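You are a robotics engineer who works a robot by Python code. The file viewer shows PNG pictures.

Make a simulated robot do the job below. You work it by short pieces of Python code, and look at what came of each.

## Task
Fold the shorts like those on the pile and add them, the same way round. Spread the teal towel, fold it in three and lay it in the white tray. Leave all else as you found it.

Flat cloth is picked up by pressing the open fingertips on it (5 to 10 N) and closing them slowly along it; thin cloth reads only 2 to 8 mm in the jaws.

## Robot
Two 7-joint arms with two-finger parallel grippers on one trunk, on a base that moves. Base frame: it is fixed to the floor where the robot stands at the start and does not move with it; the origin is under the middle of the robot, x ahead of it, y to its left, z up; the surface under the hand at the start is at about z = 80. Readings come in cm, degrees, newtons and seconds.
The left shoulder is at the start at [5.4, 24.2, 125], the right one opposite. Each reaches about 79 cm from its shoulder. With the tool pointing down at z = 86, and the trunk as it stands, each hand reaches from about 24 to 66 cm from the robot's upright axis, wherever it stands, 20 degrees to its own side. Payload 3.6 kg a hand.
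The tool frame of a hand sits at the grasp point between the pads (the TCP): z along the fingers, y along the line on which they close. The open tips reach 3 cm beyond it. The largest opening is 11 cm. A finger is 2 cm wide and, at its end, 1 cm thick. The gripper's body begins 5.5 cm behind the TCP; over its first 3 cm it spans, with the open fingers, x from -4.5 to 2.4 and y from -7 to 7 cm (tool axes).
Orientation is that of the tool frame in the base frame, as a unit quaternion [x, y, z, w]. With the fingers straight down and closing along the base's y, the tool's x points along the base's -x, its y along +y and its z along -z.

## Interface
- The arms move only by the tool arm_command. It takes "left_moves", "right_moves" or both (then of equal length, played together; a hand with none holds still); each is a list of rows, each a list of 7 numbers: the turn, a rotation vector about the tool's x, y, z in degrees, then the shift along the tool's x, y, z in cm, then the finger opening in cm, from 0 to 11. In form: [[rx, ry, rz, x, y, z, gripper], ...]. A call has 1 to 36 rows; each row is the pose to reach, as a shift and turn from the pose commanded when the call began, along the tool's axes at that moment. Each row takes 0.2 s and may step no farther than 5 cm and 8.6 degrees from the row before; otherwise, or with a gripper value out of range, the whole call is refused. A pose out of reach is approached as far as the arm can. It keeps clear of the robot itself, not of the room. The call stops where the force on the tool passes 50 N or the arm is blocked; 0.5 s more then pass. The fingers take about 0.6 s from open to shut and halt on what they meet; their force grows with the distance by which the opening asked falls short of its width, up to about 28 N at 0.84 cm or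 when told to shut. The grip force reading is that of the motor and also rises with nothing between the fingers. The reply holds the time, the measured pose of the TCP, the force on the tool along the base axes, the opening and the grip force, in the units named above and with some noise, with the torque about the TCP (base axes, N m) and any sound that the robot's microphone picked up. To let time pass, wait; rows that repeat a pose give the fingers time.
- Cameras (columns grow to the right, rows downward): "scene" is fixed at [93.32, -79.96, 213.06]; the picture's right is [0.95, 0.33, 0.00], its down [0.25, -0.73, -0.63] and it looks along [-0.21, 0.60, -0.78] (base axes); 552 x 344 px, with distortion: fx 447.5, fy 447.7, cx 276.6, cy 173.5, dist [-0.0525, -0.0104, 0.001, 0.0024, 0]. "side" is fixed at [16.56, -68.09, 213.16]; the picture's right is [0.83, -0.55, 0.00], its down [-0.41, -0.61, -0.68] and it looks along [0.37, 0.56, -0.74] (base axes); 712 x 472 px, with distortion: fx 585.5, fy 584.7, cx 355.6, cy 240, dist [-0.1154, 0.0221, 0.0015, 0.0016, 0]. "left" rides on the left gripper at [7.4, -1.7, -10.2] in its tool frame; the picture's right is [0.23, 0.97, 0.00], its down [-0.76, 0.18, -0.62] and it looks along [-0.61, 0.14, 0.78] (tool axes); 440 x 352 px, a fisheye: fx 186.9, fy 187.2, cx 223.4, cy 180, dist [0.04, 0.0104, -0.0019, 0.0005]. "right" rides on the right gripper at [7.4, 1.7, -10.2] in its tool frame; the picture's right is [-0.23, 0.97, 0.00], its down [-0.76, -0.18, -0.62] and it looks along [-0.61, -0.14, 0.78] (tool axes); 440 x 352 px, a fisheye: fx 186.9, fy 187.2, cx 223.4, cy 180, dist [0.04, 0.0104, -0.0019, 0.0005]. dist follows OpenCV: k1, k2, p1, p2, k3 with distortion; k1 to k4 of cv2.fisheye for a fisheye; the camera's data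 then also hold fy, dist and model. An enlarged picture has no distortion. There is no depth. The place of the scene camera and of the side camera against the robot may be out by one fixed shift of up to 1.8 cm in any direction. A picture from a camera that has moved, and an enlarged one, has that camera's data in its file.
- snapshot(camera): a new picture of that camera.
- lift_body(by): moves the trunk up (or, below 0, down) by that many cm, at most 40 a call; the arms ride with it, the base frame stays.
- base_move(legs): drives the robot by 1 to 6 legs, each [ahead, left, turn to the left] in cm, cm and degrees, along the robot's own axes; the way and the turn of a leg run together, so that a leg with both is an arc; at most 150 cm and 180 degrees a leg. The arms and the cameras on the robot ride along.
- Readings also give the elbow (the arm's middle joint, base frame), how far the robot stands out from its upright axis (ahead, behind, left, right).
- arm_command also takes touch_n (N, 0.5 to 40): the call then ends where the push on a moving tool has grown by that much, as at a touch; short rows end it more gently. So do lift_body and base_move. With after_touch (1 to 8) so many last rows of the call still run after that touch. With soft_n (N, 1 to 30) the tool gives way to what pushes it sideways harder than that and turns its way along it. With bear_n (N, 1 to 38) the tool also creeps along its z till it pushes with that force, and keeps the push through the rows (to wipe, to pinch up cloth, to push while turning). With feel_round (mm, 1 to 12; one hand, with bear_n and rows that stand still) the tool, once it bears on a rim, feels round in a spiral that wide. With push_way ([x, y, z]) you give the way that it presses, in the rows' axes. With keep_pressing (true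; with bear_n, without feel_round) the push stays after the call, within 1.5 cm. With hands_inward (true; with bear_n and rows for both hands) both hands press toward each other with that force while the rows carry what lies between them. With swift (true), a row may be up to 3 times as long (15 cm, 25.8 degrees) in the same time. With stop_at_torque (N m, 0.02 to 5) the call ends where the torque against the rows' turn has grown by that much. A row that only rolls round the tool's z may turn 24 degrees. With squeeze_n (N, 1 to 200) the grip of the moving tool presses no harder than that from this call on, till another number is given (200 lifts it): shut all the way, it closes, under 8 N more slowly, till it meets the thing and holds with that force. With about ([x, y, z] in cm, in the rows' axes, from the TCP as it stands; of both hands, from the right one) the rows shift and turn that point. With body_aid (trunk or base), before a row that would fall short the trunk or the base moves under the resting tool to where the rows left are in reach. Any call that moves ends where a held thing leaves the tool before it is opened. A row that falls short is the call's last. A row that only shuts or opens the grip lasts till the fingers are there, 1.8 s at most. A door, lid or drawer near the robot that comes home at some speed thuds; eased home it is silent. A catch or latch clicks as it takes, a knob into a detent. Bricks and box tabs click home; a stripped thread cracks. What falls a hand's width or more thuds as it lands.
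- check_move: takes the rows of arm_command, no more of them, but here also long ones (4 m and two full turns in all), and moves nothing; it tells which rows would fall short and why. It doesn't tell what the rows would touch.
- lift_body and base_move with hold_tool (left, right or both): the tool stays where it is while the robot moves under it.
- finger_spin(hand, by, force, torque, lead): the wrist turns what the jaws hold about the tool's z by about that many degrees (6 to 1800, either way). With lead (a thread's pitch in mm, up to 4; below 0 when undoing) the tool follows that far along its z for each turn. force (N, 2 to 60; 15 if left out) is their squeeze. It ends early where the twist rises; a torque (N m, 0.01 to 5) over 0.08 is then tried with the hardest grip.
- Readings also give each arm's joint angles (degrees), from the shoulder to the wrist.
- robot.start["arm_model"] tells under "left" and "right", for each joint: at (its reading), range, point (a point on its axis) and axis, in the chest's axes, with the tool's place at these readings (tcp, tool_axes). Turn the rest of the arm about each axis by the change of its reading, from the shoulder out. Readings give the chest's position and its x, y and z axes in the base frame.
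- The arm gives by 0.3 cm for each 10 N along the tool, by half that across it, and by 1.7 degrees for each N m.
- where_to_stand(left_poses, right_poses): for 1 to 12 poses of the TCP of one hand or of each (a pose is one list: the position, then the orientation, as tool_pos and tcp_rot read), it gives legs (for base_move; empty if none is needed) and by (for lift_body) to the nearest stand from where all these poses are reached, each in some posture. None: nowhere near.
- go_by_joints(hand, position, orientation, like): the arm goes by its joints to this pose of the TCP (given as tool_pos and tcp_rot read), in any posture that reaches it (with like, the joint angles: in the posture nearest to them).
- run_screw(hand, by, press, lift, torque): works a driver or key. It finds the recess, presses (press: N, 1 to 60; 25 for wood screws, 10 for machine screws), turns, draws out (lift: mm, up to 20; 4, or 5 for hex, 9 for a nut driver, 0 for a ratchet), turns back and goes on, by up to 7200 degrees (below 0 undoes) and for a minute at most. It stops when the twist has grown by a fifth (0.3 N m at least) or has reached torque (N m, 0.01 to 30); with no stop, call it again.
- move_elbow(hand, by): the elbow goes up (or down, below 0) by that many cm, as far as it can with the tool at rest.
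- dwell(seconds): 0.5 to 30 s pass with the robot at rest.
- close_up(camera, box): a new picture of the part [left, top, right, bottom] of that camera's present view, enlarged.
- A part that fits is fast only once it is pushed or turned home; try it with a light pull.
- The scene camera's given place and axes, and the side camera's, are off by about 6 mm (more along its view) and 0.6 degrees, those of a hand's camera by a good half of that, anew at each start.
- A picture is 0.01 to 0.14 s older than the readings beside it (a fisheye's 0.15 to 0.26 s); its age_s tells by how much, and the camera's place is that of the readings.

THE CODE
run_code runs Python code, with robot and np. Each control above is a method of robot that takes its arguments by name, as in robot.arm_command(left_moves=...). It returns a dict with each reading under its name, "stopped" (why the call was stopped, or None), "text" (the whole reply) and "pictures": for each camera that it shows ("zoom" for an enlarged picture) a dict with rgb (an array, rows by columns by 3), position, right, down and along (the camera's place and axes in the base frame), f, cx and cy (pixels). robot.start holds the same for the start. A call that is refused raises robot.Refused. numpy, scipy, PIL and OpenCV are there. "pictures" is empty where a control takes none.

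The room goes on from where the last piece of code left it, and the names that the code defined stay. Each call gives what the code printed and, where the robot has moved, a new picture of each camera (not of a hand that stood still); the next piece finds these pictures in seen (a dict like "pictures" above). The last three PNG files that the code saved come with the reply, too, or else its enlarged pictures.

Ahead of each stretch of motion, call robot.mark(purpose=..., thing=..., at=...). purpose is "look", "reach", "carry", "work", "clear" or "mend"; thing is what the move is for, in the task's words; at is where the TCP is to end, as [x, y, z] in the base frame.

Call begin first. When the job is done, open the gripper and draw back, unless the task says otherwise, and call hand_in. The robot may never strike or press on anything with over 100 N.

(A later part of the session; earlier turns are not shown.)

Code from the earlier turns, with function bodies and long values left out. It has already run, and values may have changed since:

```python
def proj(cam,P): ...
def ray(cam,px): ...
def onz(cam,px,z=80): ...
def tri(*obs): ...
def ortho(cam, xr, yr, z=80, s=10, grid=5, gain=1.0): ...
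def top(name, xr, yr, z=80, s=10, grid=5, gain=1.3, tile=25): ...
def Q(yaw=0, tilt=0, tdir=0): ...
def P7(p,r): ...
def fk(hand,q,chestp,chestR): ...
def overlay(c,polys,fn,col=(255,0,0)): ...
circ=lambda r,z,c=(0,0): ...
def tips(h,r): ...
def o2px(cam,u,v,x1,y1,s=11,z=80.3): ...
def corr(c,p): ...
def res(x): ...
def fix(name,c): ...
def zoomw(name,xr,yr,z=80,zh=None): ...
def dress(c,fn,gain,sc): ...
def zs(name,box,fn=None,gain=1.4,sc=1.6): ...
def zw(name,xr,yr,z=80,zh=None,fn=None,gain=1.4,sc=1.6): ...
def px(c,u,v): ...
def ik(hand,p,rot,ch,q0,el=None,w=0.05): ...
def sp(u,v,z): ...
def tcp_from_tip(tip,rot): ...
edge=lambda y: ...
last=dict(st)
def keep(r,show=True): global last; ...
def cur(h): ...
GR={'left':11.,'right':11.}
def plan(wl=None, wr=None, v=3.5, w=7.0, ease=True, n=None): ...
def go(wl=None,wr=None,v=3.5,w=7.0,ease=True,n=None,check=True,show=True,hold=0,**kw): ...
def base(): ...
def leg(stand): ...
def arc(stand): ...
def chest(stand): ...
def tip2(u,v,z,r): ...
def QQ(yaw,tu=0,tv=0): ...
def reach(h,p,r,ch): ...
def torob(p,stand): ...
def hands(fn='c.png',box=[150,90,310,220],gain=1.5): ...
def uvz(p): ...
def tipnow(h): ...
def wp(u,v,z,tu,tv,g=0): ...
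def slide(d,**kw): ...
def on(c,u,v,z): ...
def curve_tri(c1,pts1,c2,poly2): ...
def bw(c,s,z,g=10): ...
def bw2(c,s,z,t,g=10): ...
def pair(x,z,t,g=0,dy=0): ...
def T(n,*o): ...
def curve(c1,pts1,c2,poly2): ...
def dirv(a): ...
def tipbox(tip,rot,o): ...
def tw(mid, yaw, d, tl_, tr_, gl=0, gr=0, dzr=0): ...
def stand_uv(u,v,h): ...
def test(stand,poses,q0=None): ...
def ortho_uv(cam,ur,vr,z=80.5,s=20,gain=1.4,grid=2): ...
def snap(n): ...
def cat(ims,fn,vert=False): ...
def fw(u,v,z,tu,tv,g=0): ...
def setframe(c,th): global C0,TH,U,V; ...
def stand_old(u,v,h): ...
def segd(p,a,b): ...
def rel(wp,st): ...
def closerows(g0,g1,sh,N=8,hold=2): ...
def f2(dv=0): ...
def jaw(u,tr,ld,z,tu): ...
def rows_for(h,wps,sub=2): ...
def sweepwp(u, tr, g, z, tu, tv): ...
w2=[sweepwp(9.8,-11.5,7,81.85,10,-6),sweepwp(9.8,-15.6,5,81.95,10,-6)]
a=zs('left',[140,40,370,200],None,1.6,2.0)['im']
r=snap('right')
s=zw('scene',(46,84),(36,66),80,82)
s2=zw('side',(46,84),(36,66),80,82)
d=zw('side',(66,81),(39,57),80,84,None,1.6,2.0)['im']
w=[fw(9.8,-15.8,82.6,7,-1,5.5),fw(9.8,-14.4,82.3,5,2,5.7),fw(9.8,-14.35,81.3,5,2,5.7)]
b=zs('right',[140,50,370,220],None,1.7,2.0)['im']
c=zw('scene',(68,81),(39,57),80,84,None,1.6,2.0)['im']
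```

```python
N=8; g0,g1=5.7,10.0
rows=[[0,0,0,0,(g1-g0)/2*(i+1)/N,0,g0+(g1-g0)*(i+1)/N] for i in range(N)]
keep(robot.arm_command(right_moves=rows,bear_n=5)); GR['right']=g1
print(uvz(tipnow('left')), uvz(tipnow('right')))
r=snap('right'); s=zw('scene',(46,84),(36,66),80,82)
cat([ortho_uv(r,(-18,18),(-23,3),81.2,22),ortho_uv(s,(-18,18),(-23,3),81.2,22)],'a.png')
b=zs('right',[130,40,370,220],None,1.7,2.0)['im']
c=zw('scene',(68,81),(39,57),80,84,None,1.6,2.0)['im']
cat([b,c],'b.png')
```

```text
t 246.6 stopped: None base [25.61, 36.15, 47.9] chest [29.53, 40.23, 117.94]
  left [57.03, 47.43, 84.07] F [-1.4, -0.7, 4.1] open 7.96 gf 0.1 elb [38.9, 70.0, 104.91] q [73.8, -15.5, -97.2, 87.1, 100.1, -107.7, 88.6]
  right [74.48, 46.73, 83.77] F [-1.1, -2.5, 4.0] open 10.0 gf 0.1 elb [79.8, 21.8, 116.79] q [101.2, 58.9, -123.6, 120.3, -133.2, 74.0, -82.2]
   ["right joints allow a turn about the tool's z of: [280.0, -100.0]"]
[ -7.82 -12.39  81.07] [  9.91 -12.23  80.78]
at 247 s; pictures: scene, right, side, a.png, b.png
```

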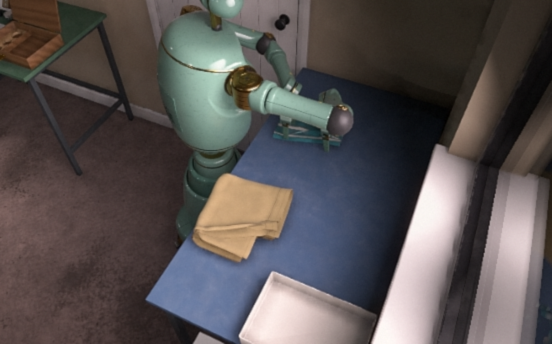

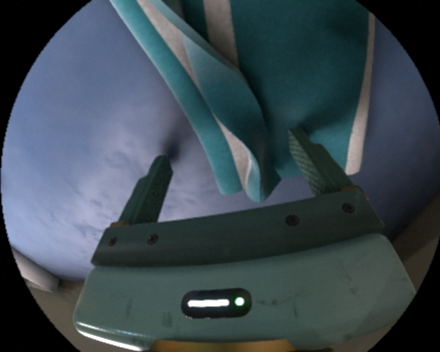

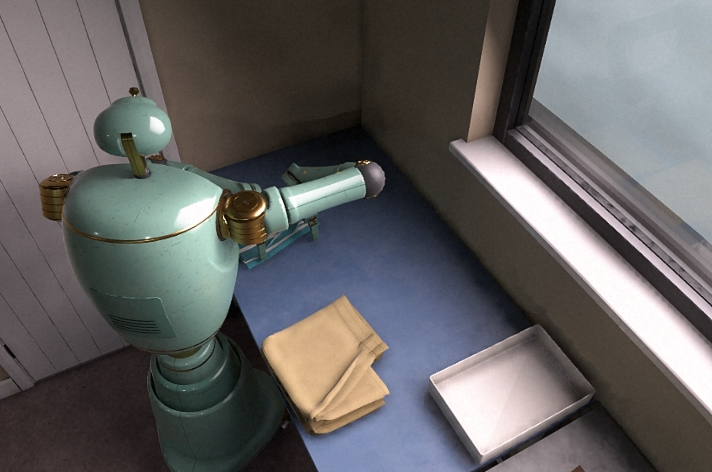

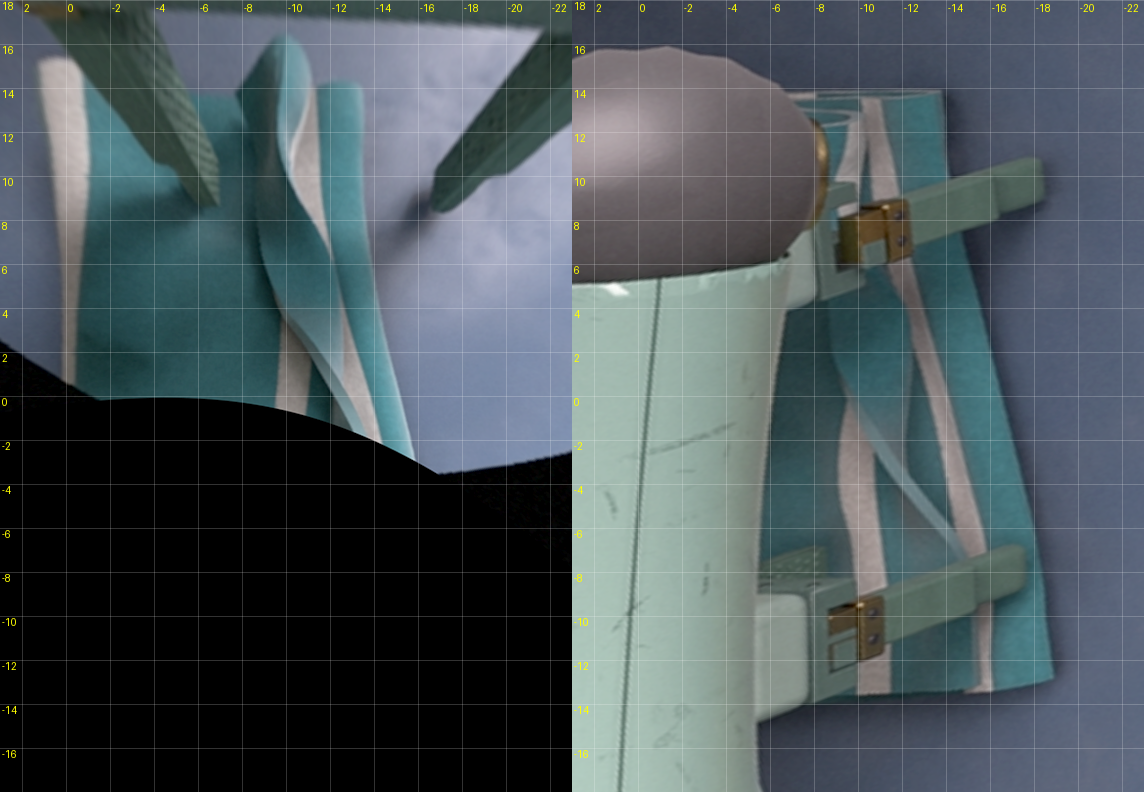

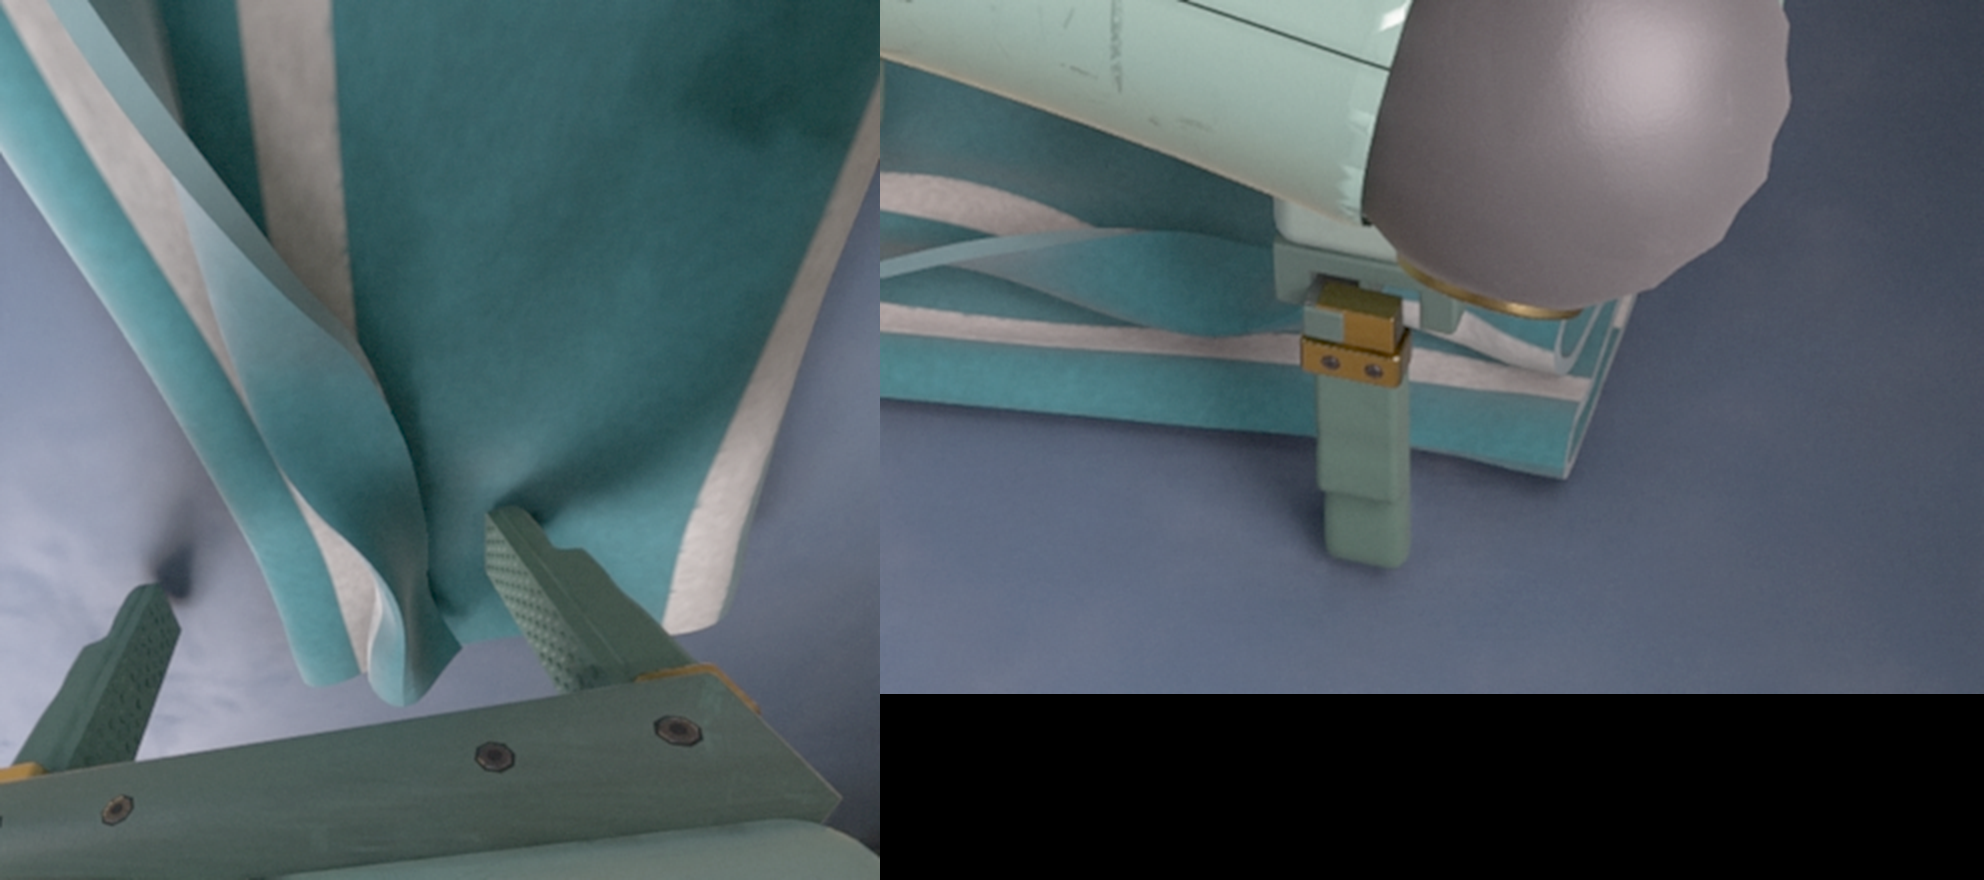

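```python
p0,r0=cur('right')
w=[fw(9.9,-13.6,80.87,5,0.5,10),fw(9.9,-16.45,80.92,5,0,10),fw(9.8,-16.5,82.0,5,0,10)]
robot.mark(purpose="mend",thing="teal towel",at=[float(x) for x in w[-1][0]])
m={'right_moves':rows_for('right',w,3)}
c=robot.check_move(**m)['text']; print(c)
if 'every row is in reach' in c: keep(robot.arm_command(**m))
print(uvz(tipnow('left')), uvz(tipnow('right')))
r=snap('right'); s=zw('scene',(46,84),(36,66),80,82)
cat([ortho_uv(r,(-18,18),(-23,3),81.2,22),ortho_uv(s,(-18,18),(-23,3),81.2,22)],'a.png')
b=zs('right',[150,20,400,220],None,1.7,2.0)['im']
c=zw('scene',(55,81),(39,57),80,84,None,1.6,2.0)['im']
cat([b,c],'b.png')
```

```text
every row is in reach
t 248.7 stopped: None base [25.61, 36.14, 47.9] chest [29.55, 40.23, 117.94]
  left [57.04, 47.42, 84.07] F [-1.8, -0.7, 4.7] open 7.96 gf 0.1 elb [38.9, 70.0, 104.91] q [73.8, -15.5, -97.2, 87.2, 100.1, -107.7, 88.7]
  right [74.22, 42.63, 85.01] F [-0.9, -0.5, 0.2] open 10.03 gf 0.1 elb [79.2, 18.1, 117.39] q [104.7, 65.8, -126.3, 126.0, -134.5, 78.4, -86.3]
   ["right joints allow a turn about the tool's z of: [270.0, -90.0]"]
[ -7.81 -12.4   81.07] [  9.82 -16.47  82.02]
at 249 s; pictures: scene, right, side, a.png, b.png
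```

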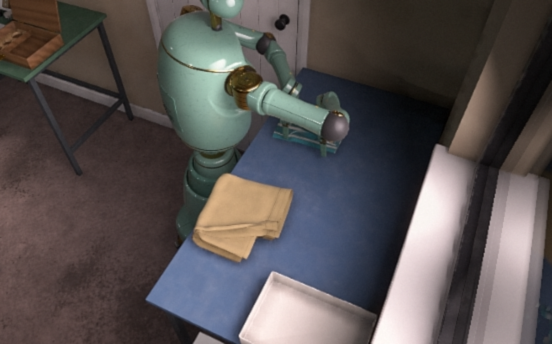

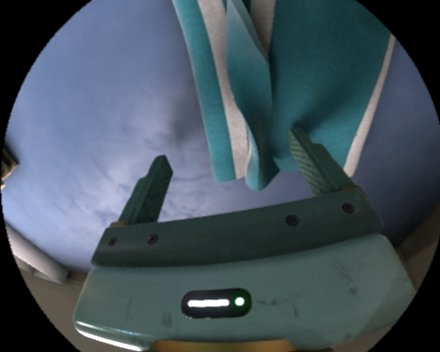

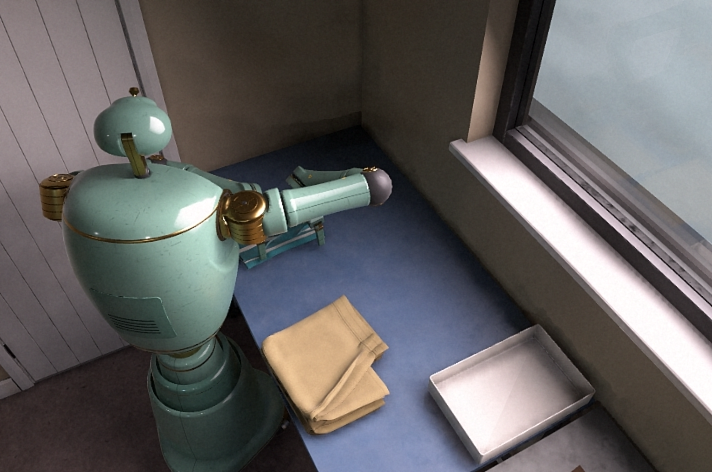

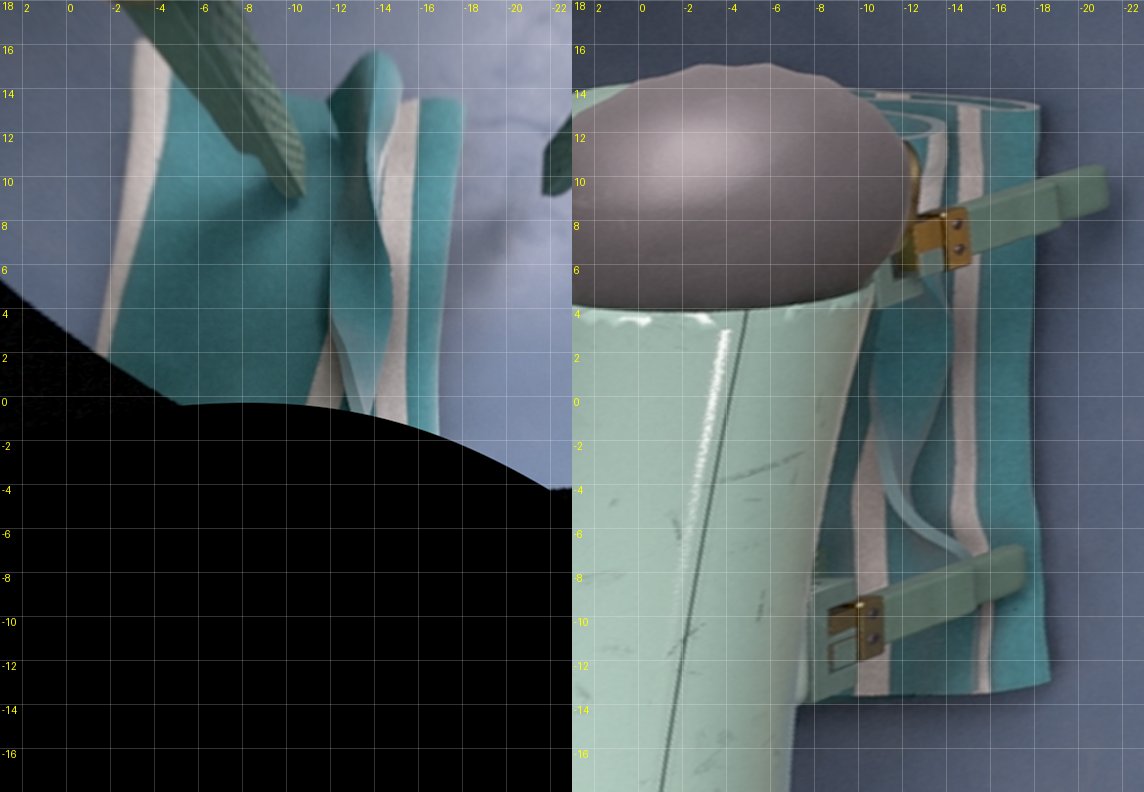

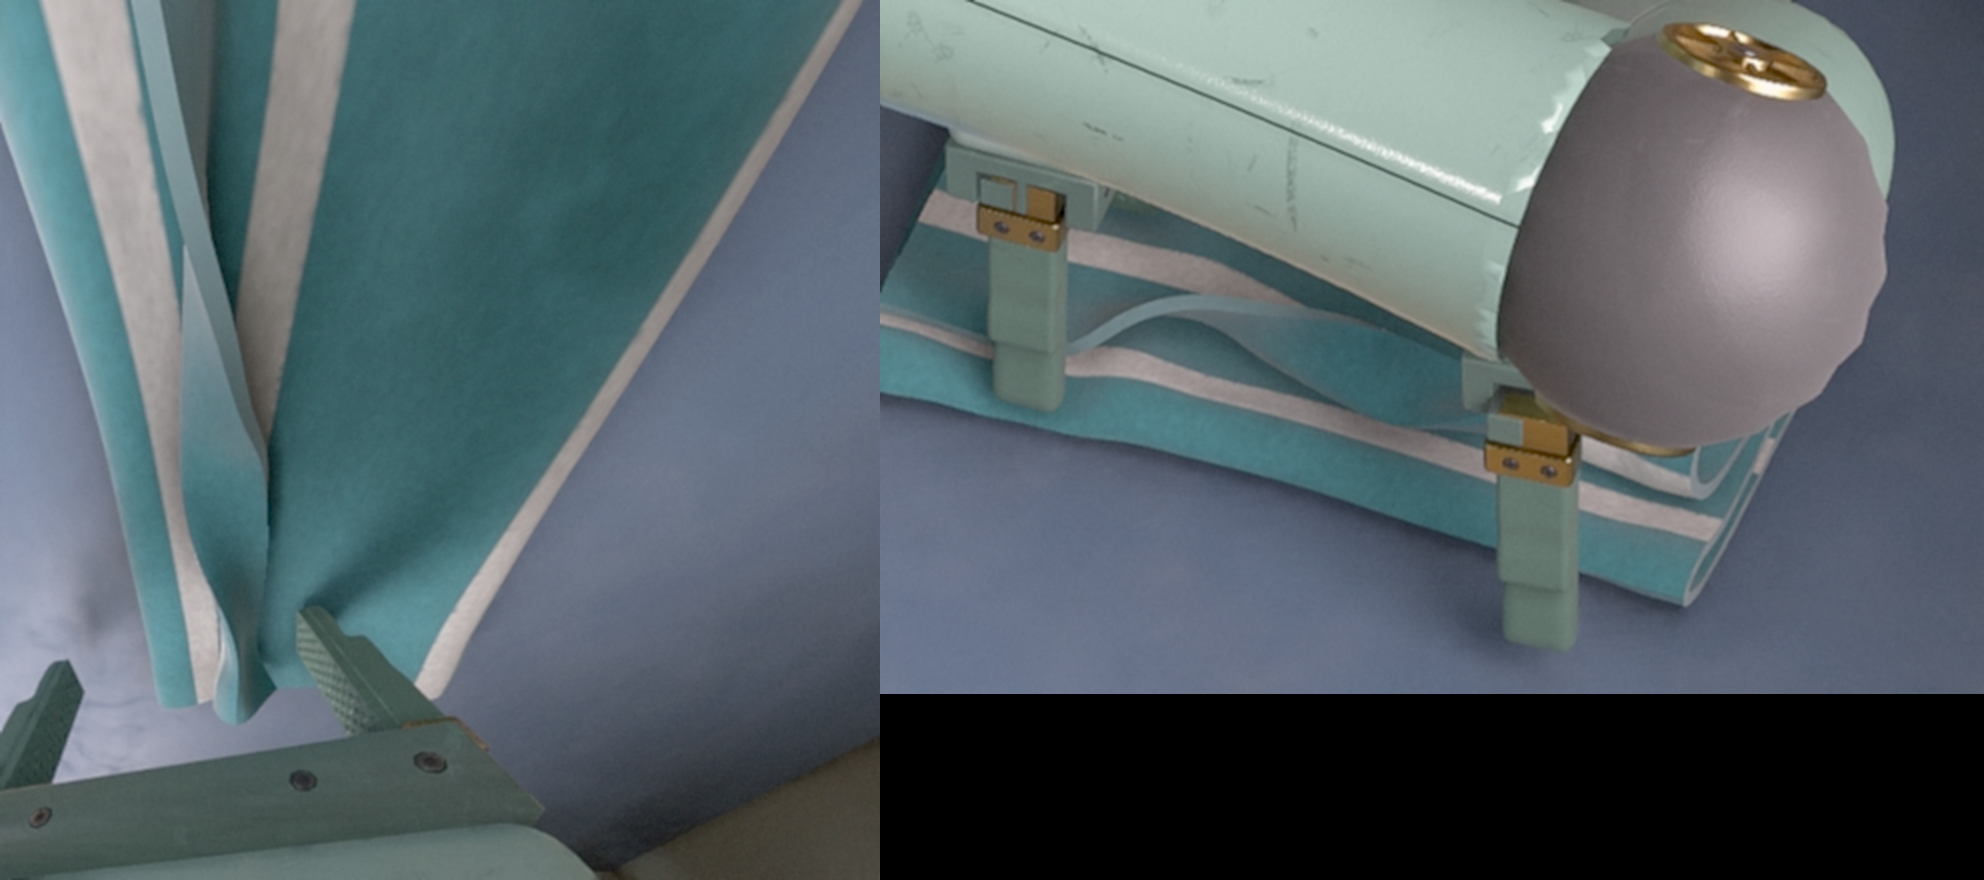

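```python
wl=[fw(-7.9,-12.4,82.1,0,0,8),fw(-12.0,-12.5,82.1,0,0,8),fw(-12.2,-12.5,81.05,0,0,8)]
wr=[jaw(9.6,-10.8,-19.8,82.3,4),jaw(4.2,-10.6,-17.8,82.3,0),jaw(3.8,-10.7,-17.4,82.0,0)]
robot.mark(purpose="mend",thing="teal towel",at=[float(x) for x in wr[-1][0]])
go(wl,wr,v=1.2,w=4)
print(uvz(tipnow('left')), uvz(tipnow('right')))
b=zs('right',[140,60,340,240],None,1.7,2.0)['im']
c=zw('scene',(55,81),(39,57),80,84,None,1.6,2.0)['im']
cat([b,c],'b.png')
```

```text
t 250.8 stopped: None base [25.61, 36.14, 47.9] chest [29.57, 40.23, 117.94]
  left [52.69, 47.55, 84.13] F [-0.5, -0.7, 4.8] open 7.96 gf 0.0 elb [37.79, 72.3, 104.99] q [75.1, -11.0, -100.1, 98.6, 100.6, -107.5, 96.1]
  right [68.57, 45.28, 84.94] F [-0.5, -0.3, 0.5] open 6.83 gf 0.0 elb [79.8, 21.9, 116.59] q [100.5, 58.9, -122.2, 129.1, -132.2, 78.1, -77.5]
   ["left joints allow a turn about the tool's z of: [270.0, -80.0]", "right joints allow a turn about the tool's z of: [280.0, -100.0]"]
[-12.19 -12.47  81.13] [  3.8  -14.05  81.94]
at 251 s; pictures: scene, right, left, side, b.png
```

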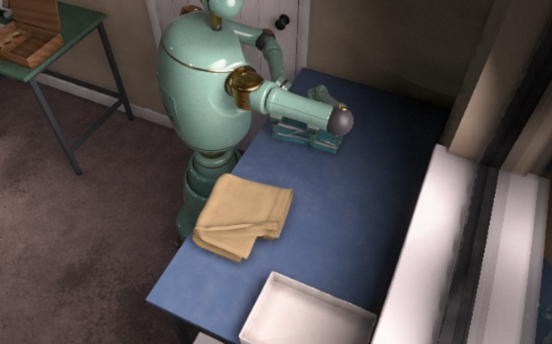

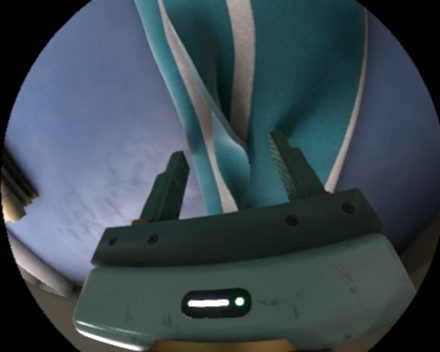

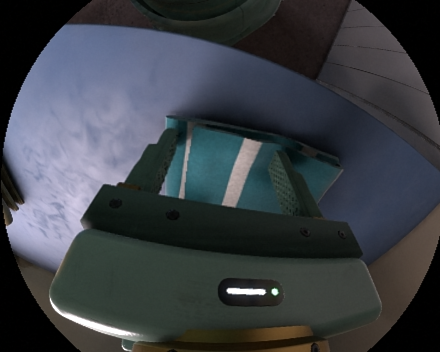

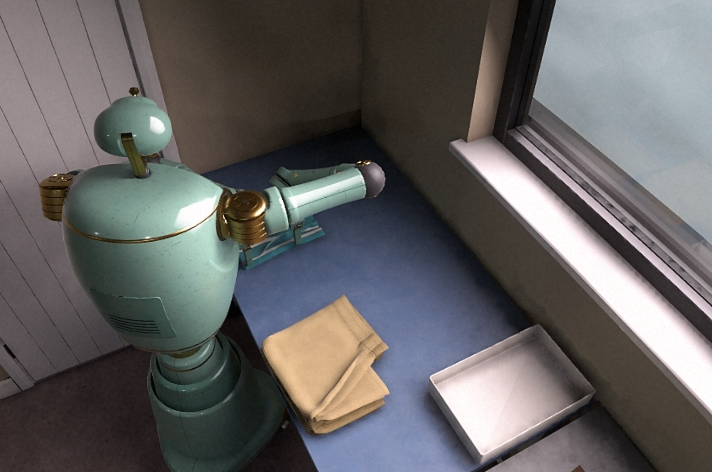

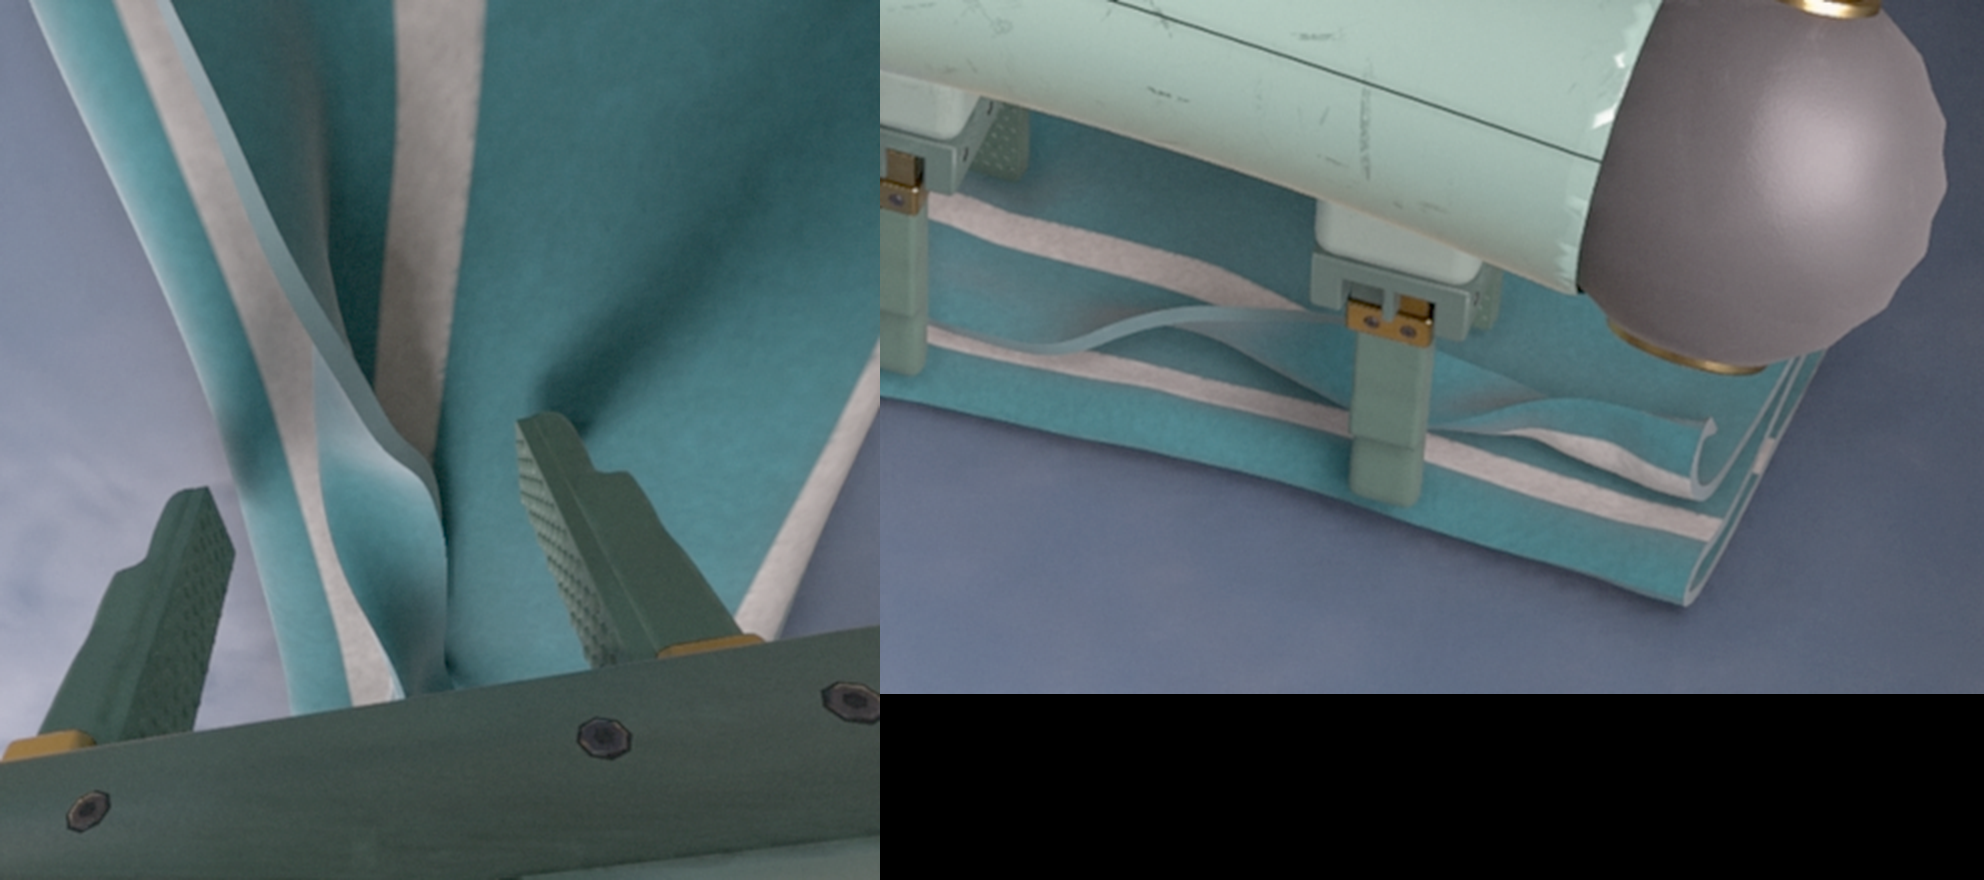

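```python
Rr=[(-11.8,-16.0,81.95),(-12.7,-15.3,82.2),(-13.4,-14.8,82.45),(-13.7,-14.45,82.5)]
m={'right_moves':rows_for('right',[jaw(3.6,*x,0) for x in Rr],2)}
c=robot.check_move(**m)['text']; print(c)
if 'every row is in reach' in c: keep(robot.arm_command(**m)); GR['right']=0.75
b=zs('right',[160,70,300,220],None,1.7,2.0)['im']
c=zw('scene',(55,81),(39,57),80,84,None,1.6,2.0)['im']
cat([b,c],'b.png')
```

```text
every row is in reach
t 252.6 stopped: None base [25.61, 36.15, 47.9] chest [29.56, 40.23, 117.94]
  left [52.69, 47.55, 84.14] F [-0.6, -0.7, 4.5] open 7.96 gf 0.1 elb [37.8, 72.31, 105.11] q [75.1, -11.0, -100.2, 98.6, 100.6, -107.6, 96.1]
  right [68.37, 45.16, 85.52] F [-0.4, -0.3, 0.2] open 0.61 gf 3.2 elb [79.79, 21.4, 116.8] q [101.2, 59.8, -121.8, 130.0, -131.4, 78.4, -78.1]
   ["right joints allow a turn about the tool's z of: [280.0, -100.0]"]
at 253 s; pictures: scene, right, side, b.png
```

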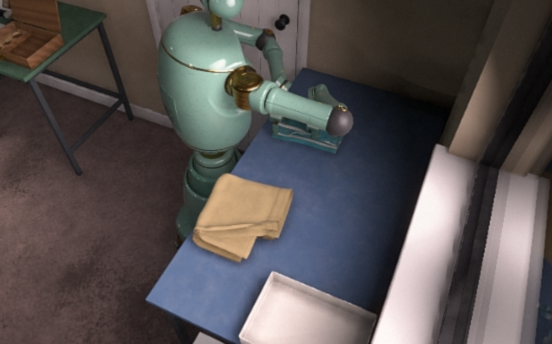

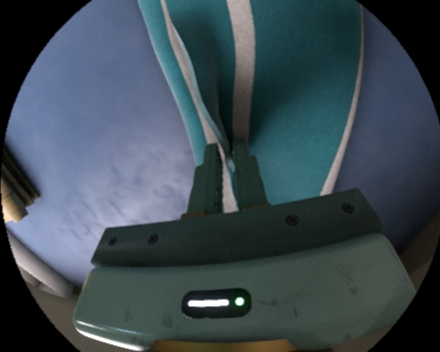

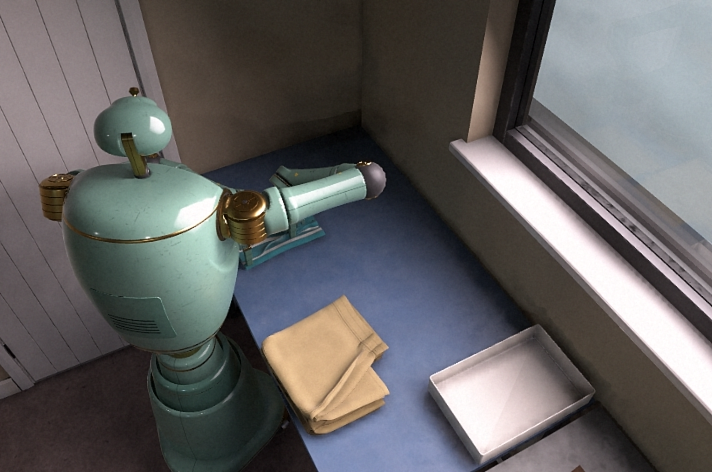

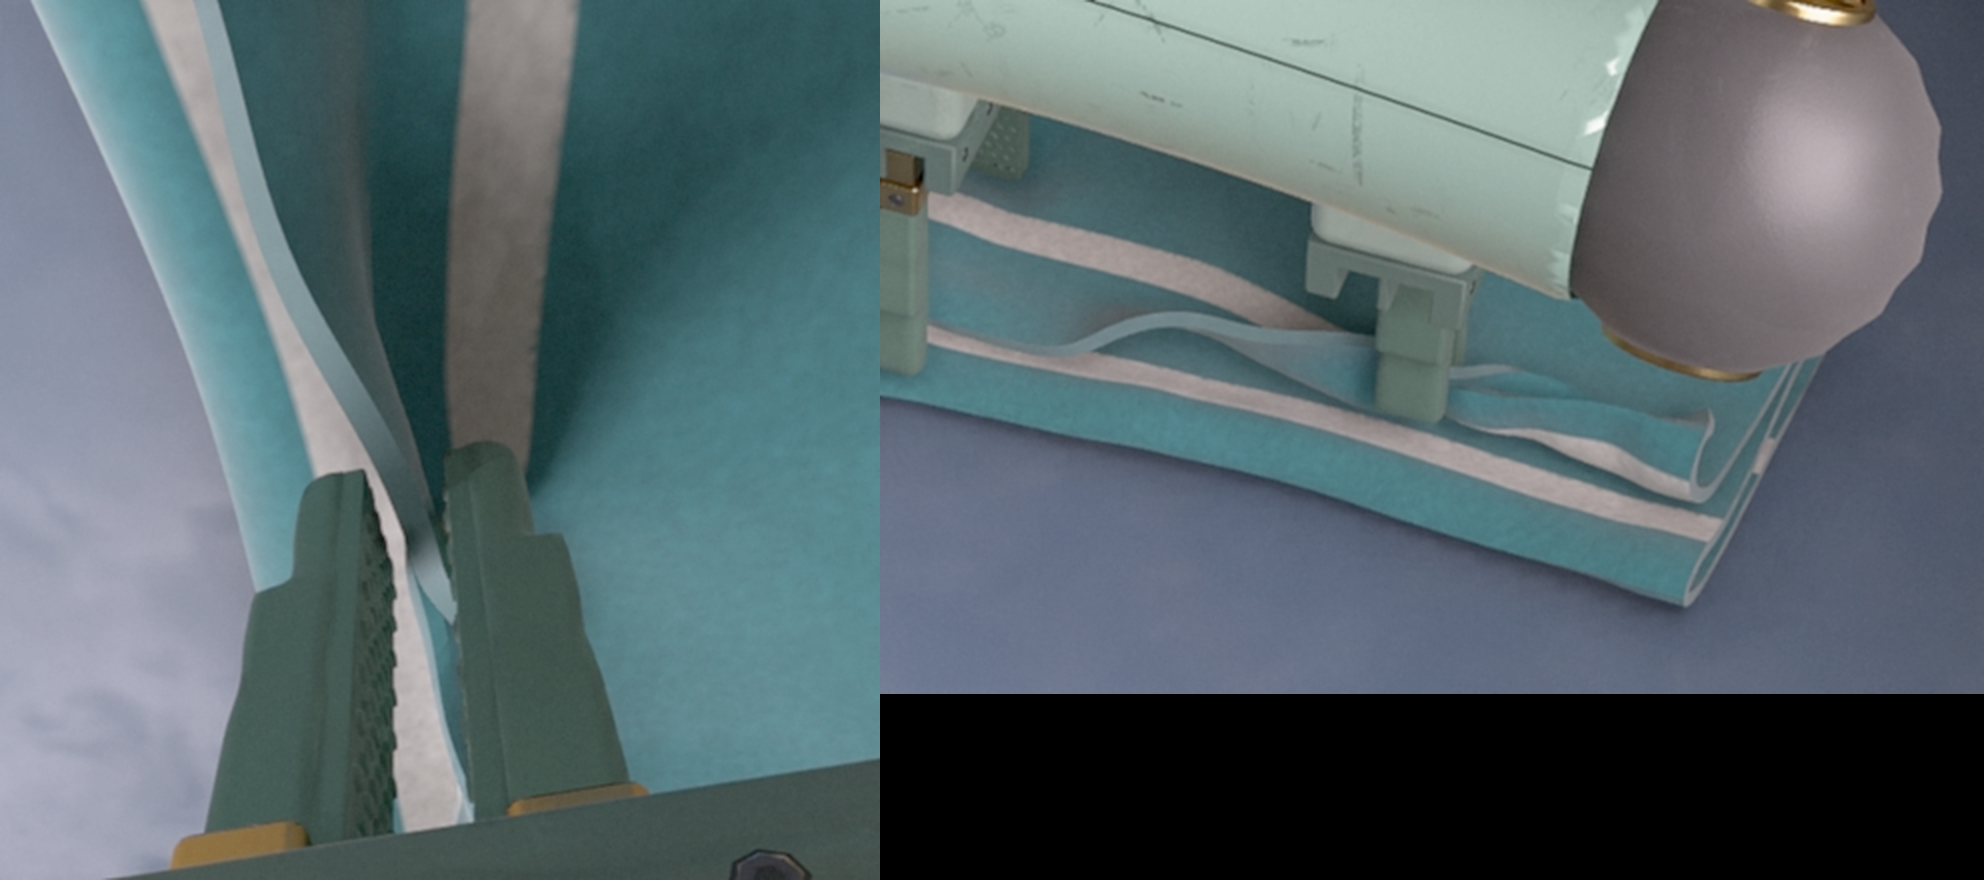

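```python
b=zs('right',[185,110,275,220],None,1.8,2.0)['im']
c=zw('scene',(64,80),(42,52),80,84,None,1.6,2.0)['im']
cat([b,c],'b.png')
d=zw('side',(62,80),(41,53),80,84,None,1.6,1.8)['im']; d.save('c.png')
print(last['right_opening'],last['right_gripper_force'])
```

```text
0.61 3.2
at 253 s; pictures: b.png, c.png
```

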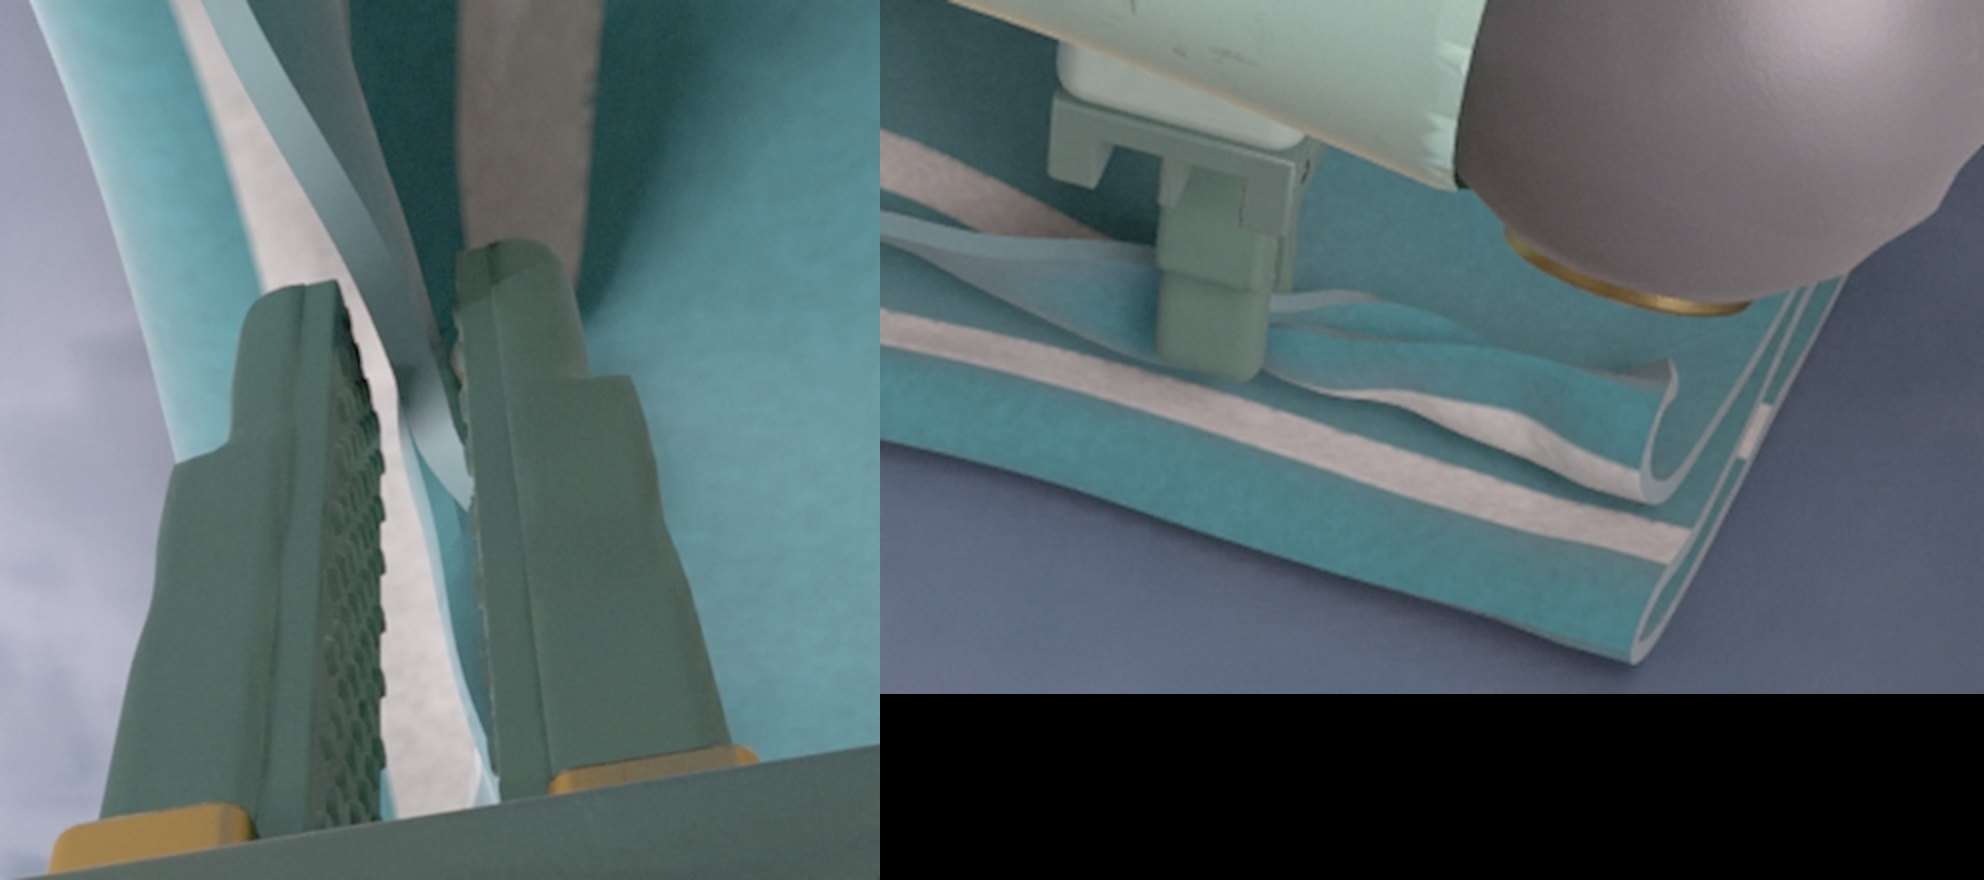

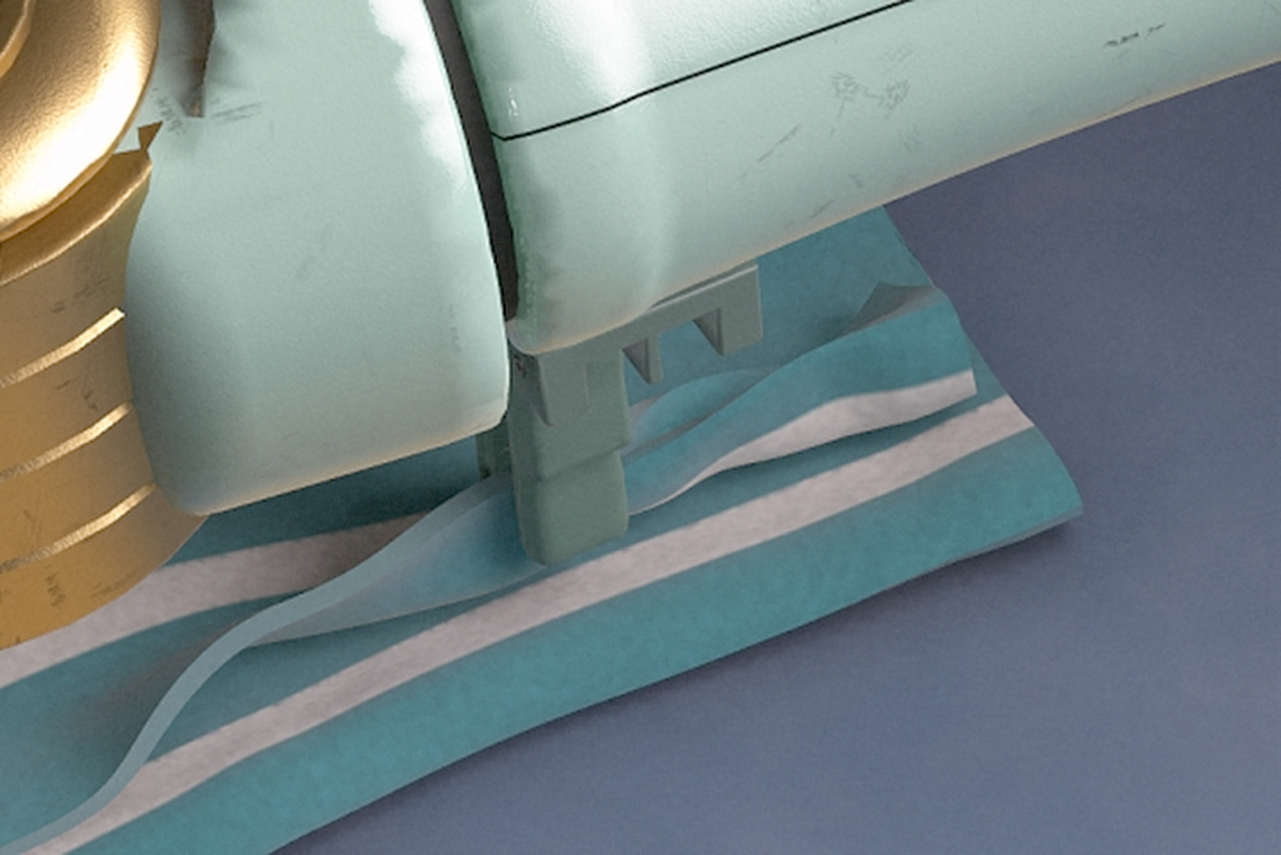

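```python
go(None,[fw(7.4,-14.1,82.35,0,0,0.75)],v=0.6)
print(uvz(tipnow('right')))
b=zs('right',[160,70,300,220],None,1.8,2.0)['im']
c=zw('scene',(64,80),(42,52),80,84,None,1.6,2.0)['im']
cat([b,c],'b.png')
d=zw('side',(62,80),(41,53),80,84,None,1.6,1.8)['im']; d.save('c.png')
```

```text
t 254.9 stopped: None base [25.61, 36.15, 47.9] chest [29.55, 40.25, 117.94]
  left [52.7, 47.53, 84.12] F [0.6, -0.3, 4.9] open 7.96 gf 0.2 elb [37.8, 72.2, 105.01] q [75.1, -11.0, -100.2, 98.6, 100.5, -107.6, 96.1]
  right [72.18, 45.2, 85.4] F [-3.4, 0.4, 0.1] open 0.75 gf 1.1 elb [79.62, 20.31, 117.08] q [102.4, 61.9, -121.9, 124.1, -127.4, 77.3, -86.4]
   ["right joints allow a turn about the tool's z of: [290.0, -90.0]"]
[  7.39 -13.97  82.4 ]
at 255 s; pictures: scene, right, side, b.png, c.png
```

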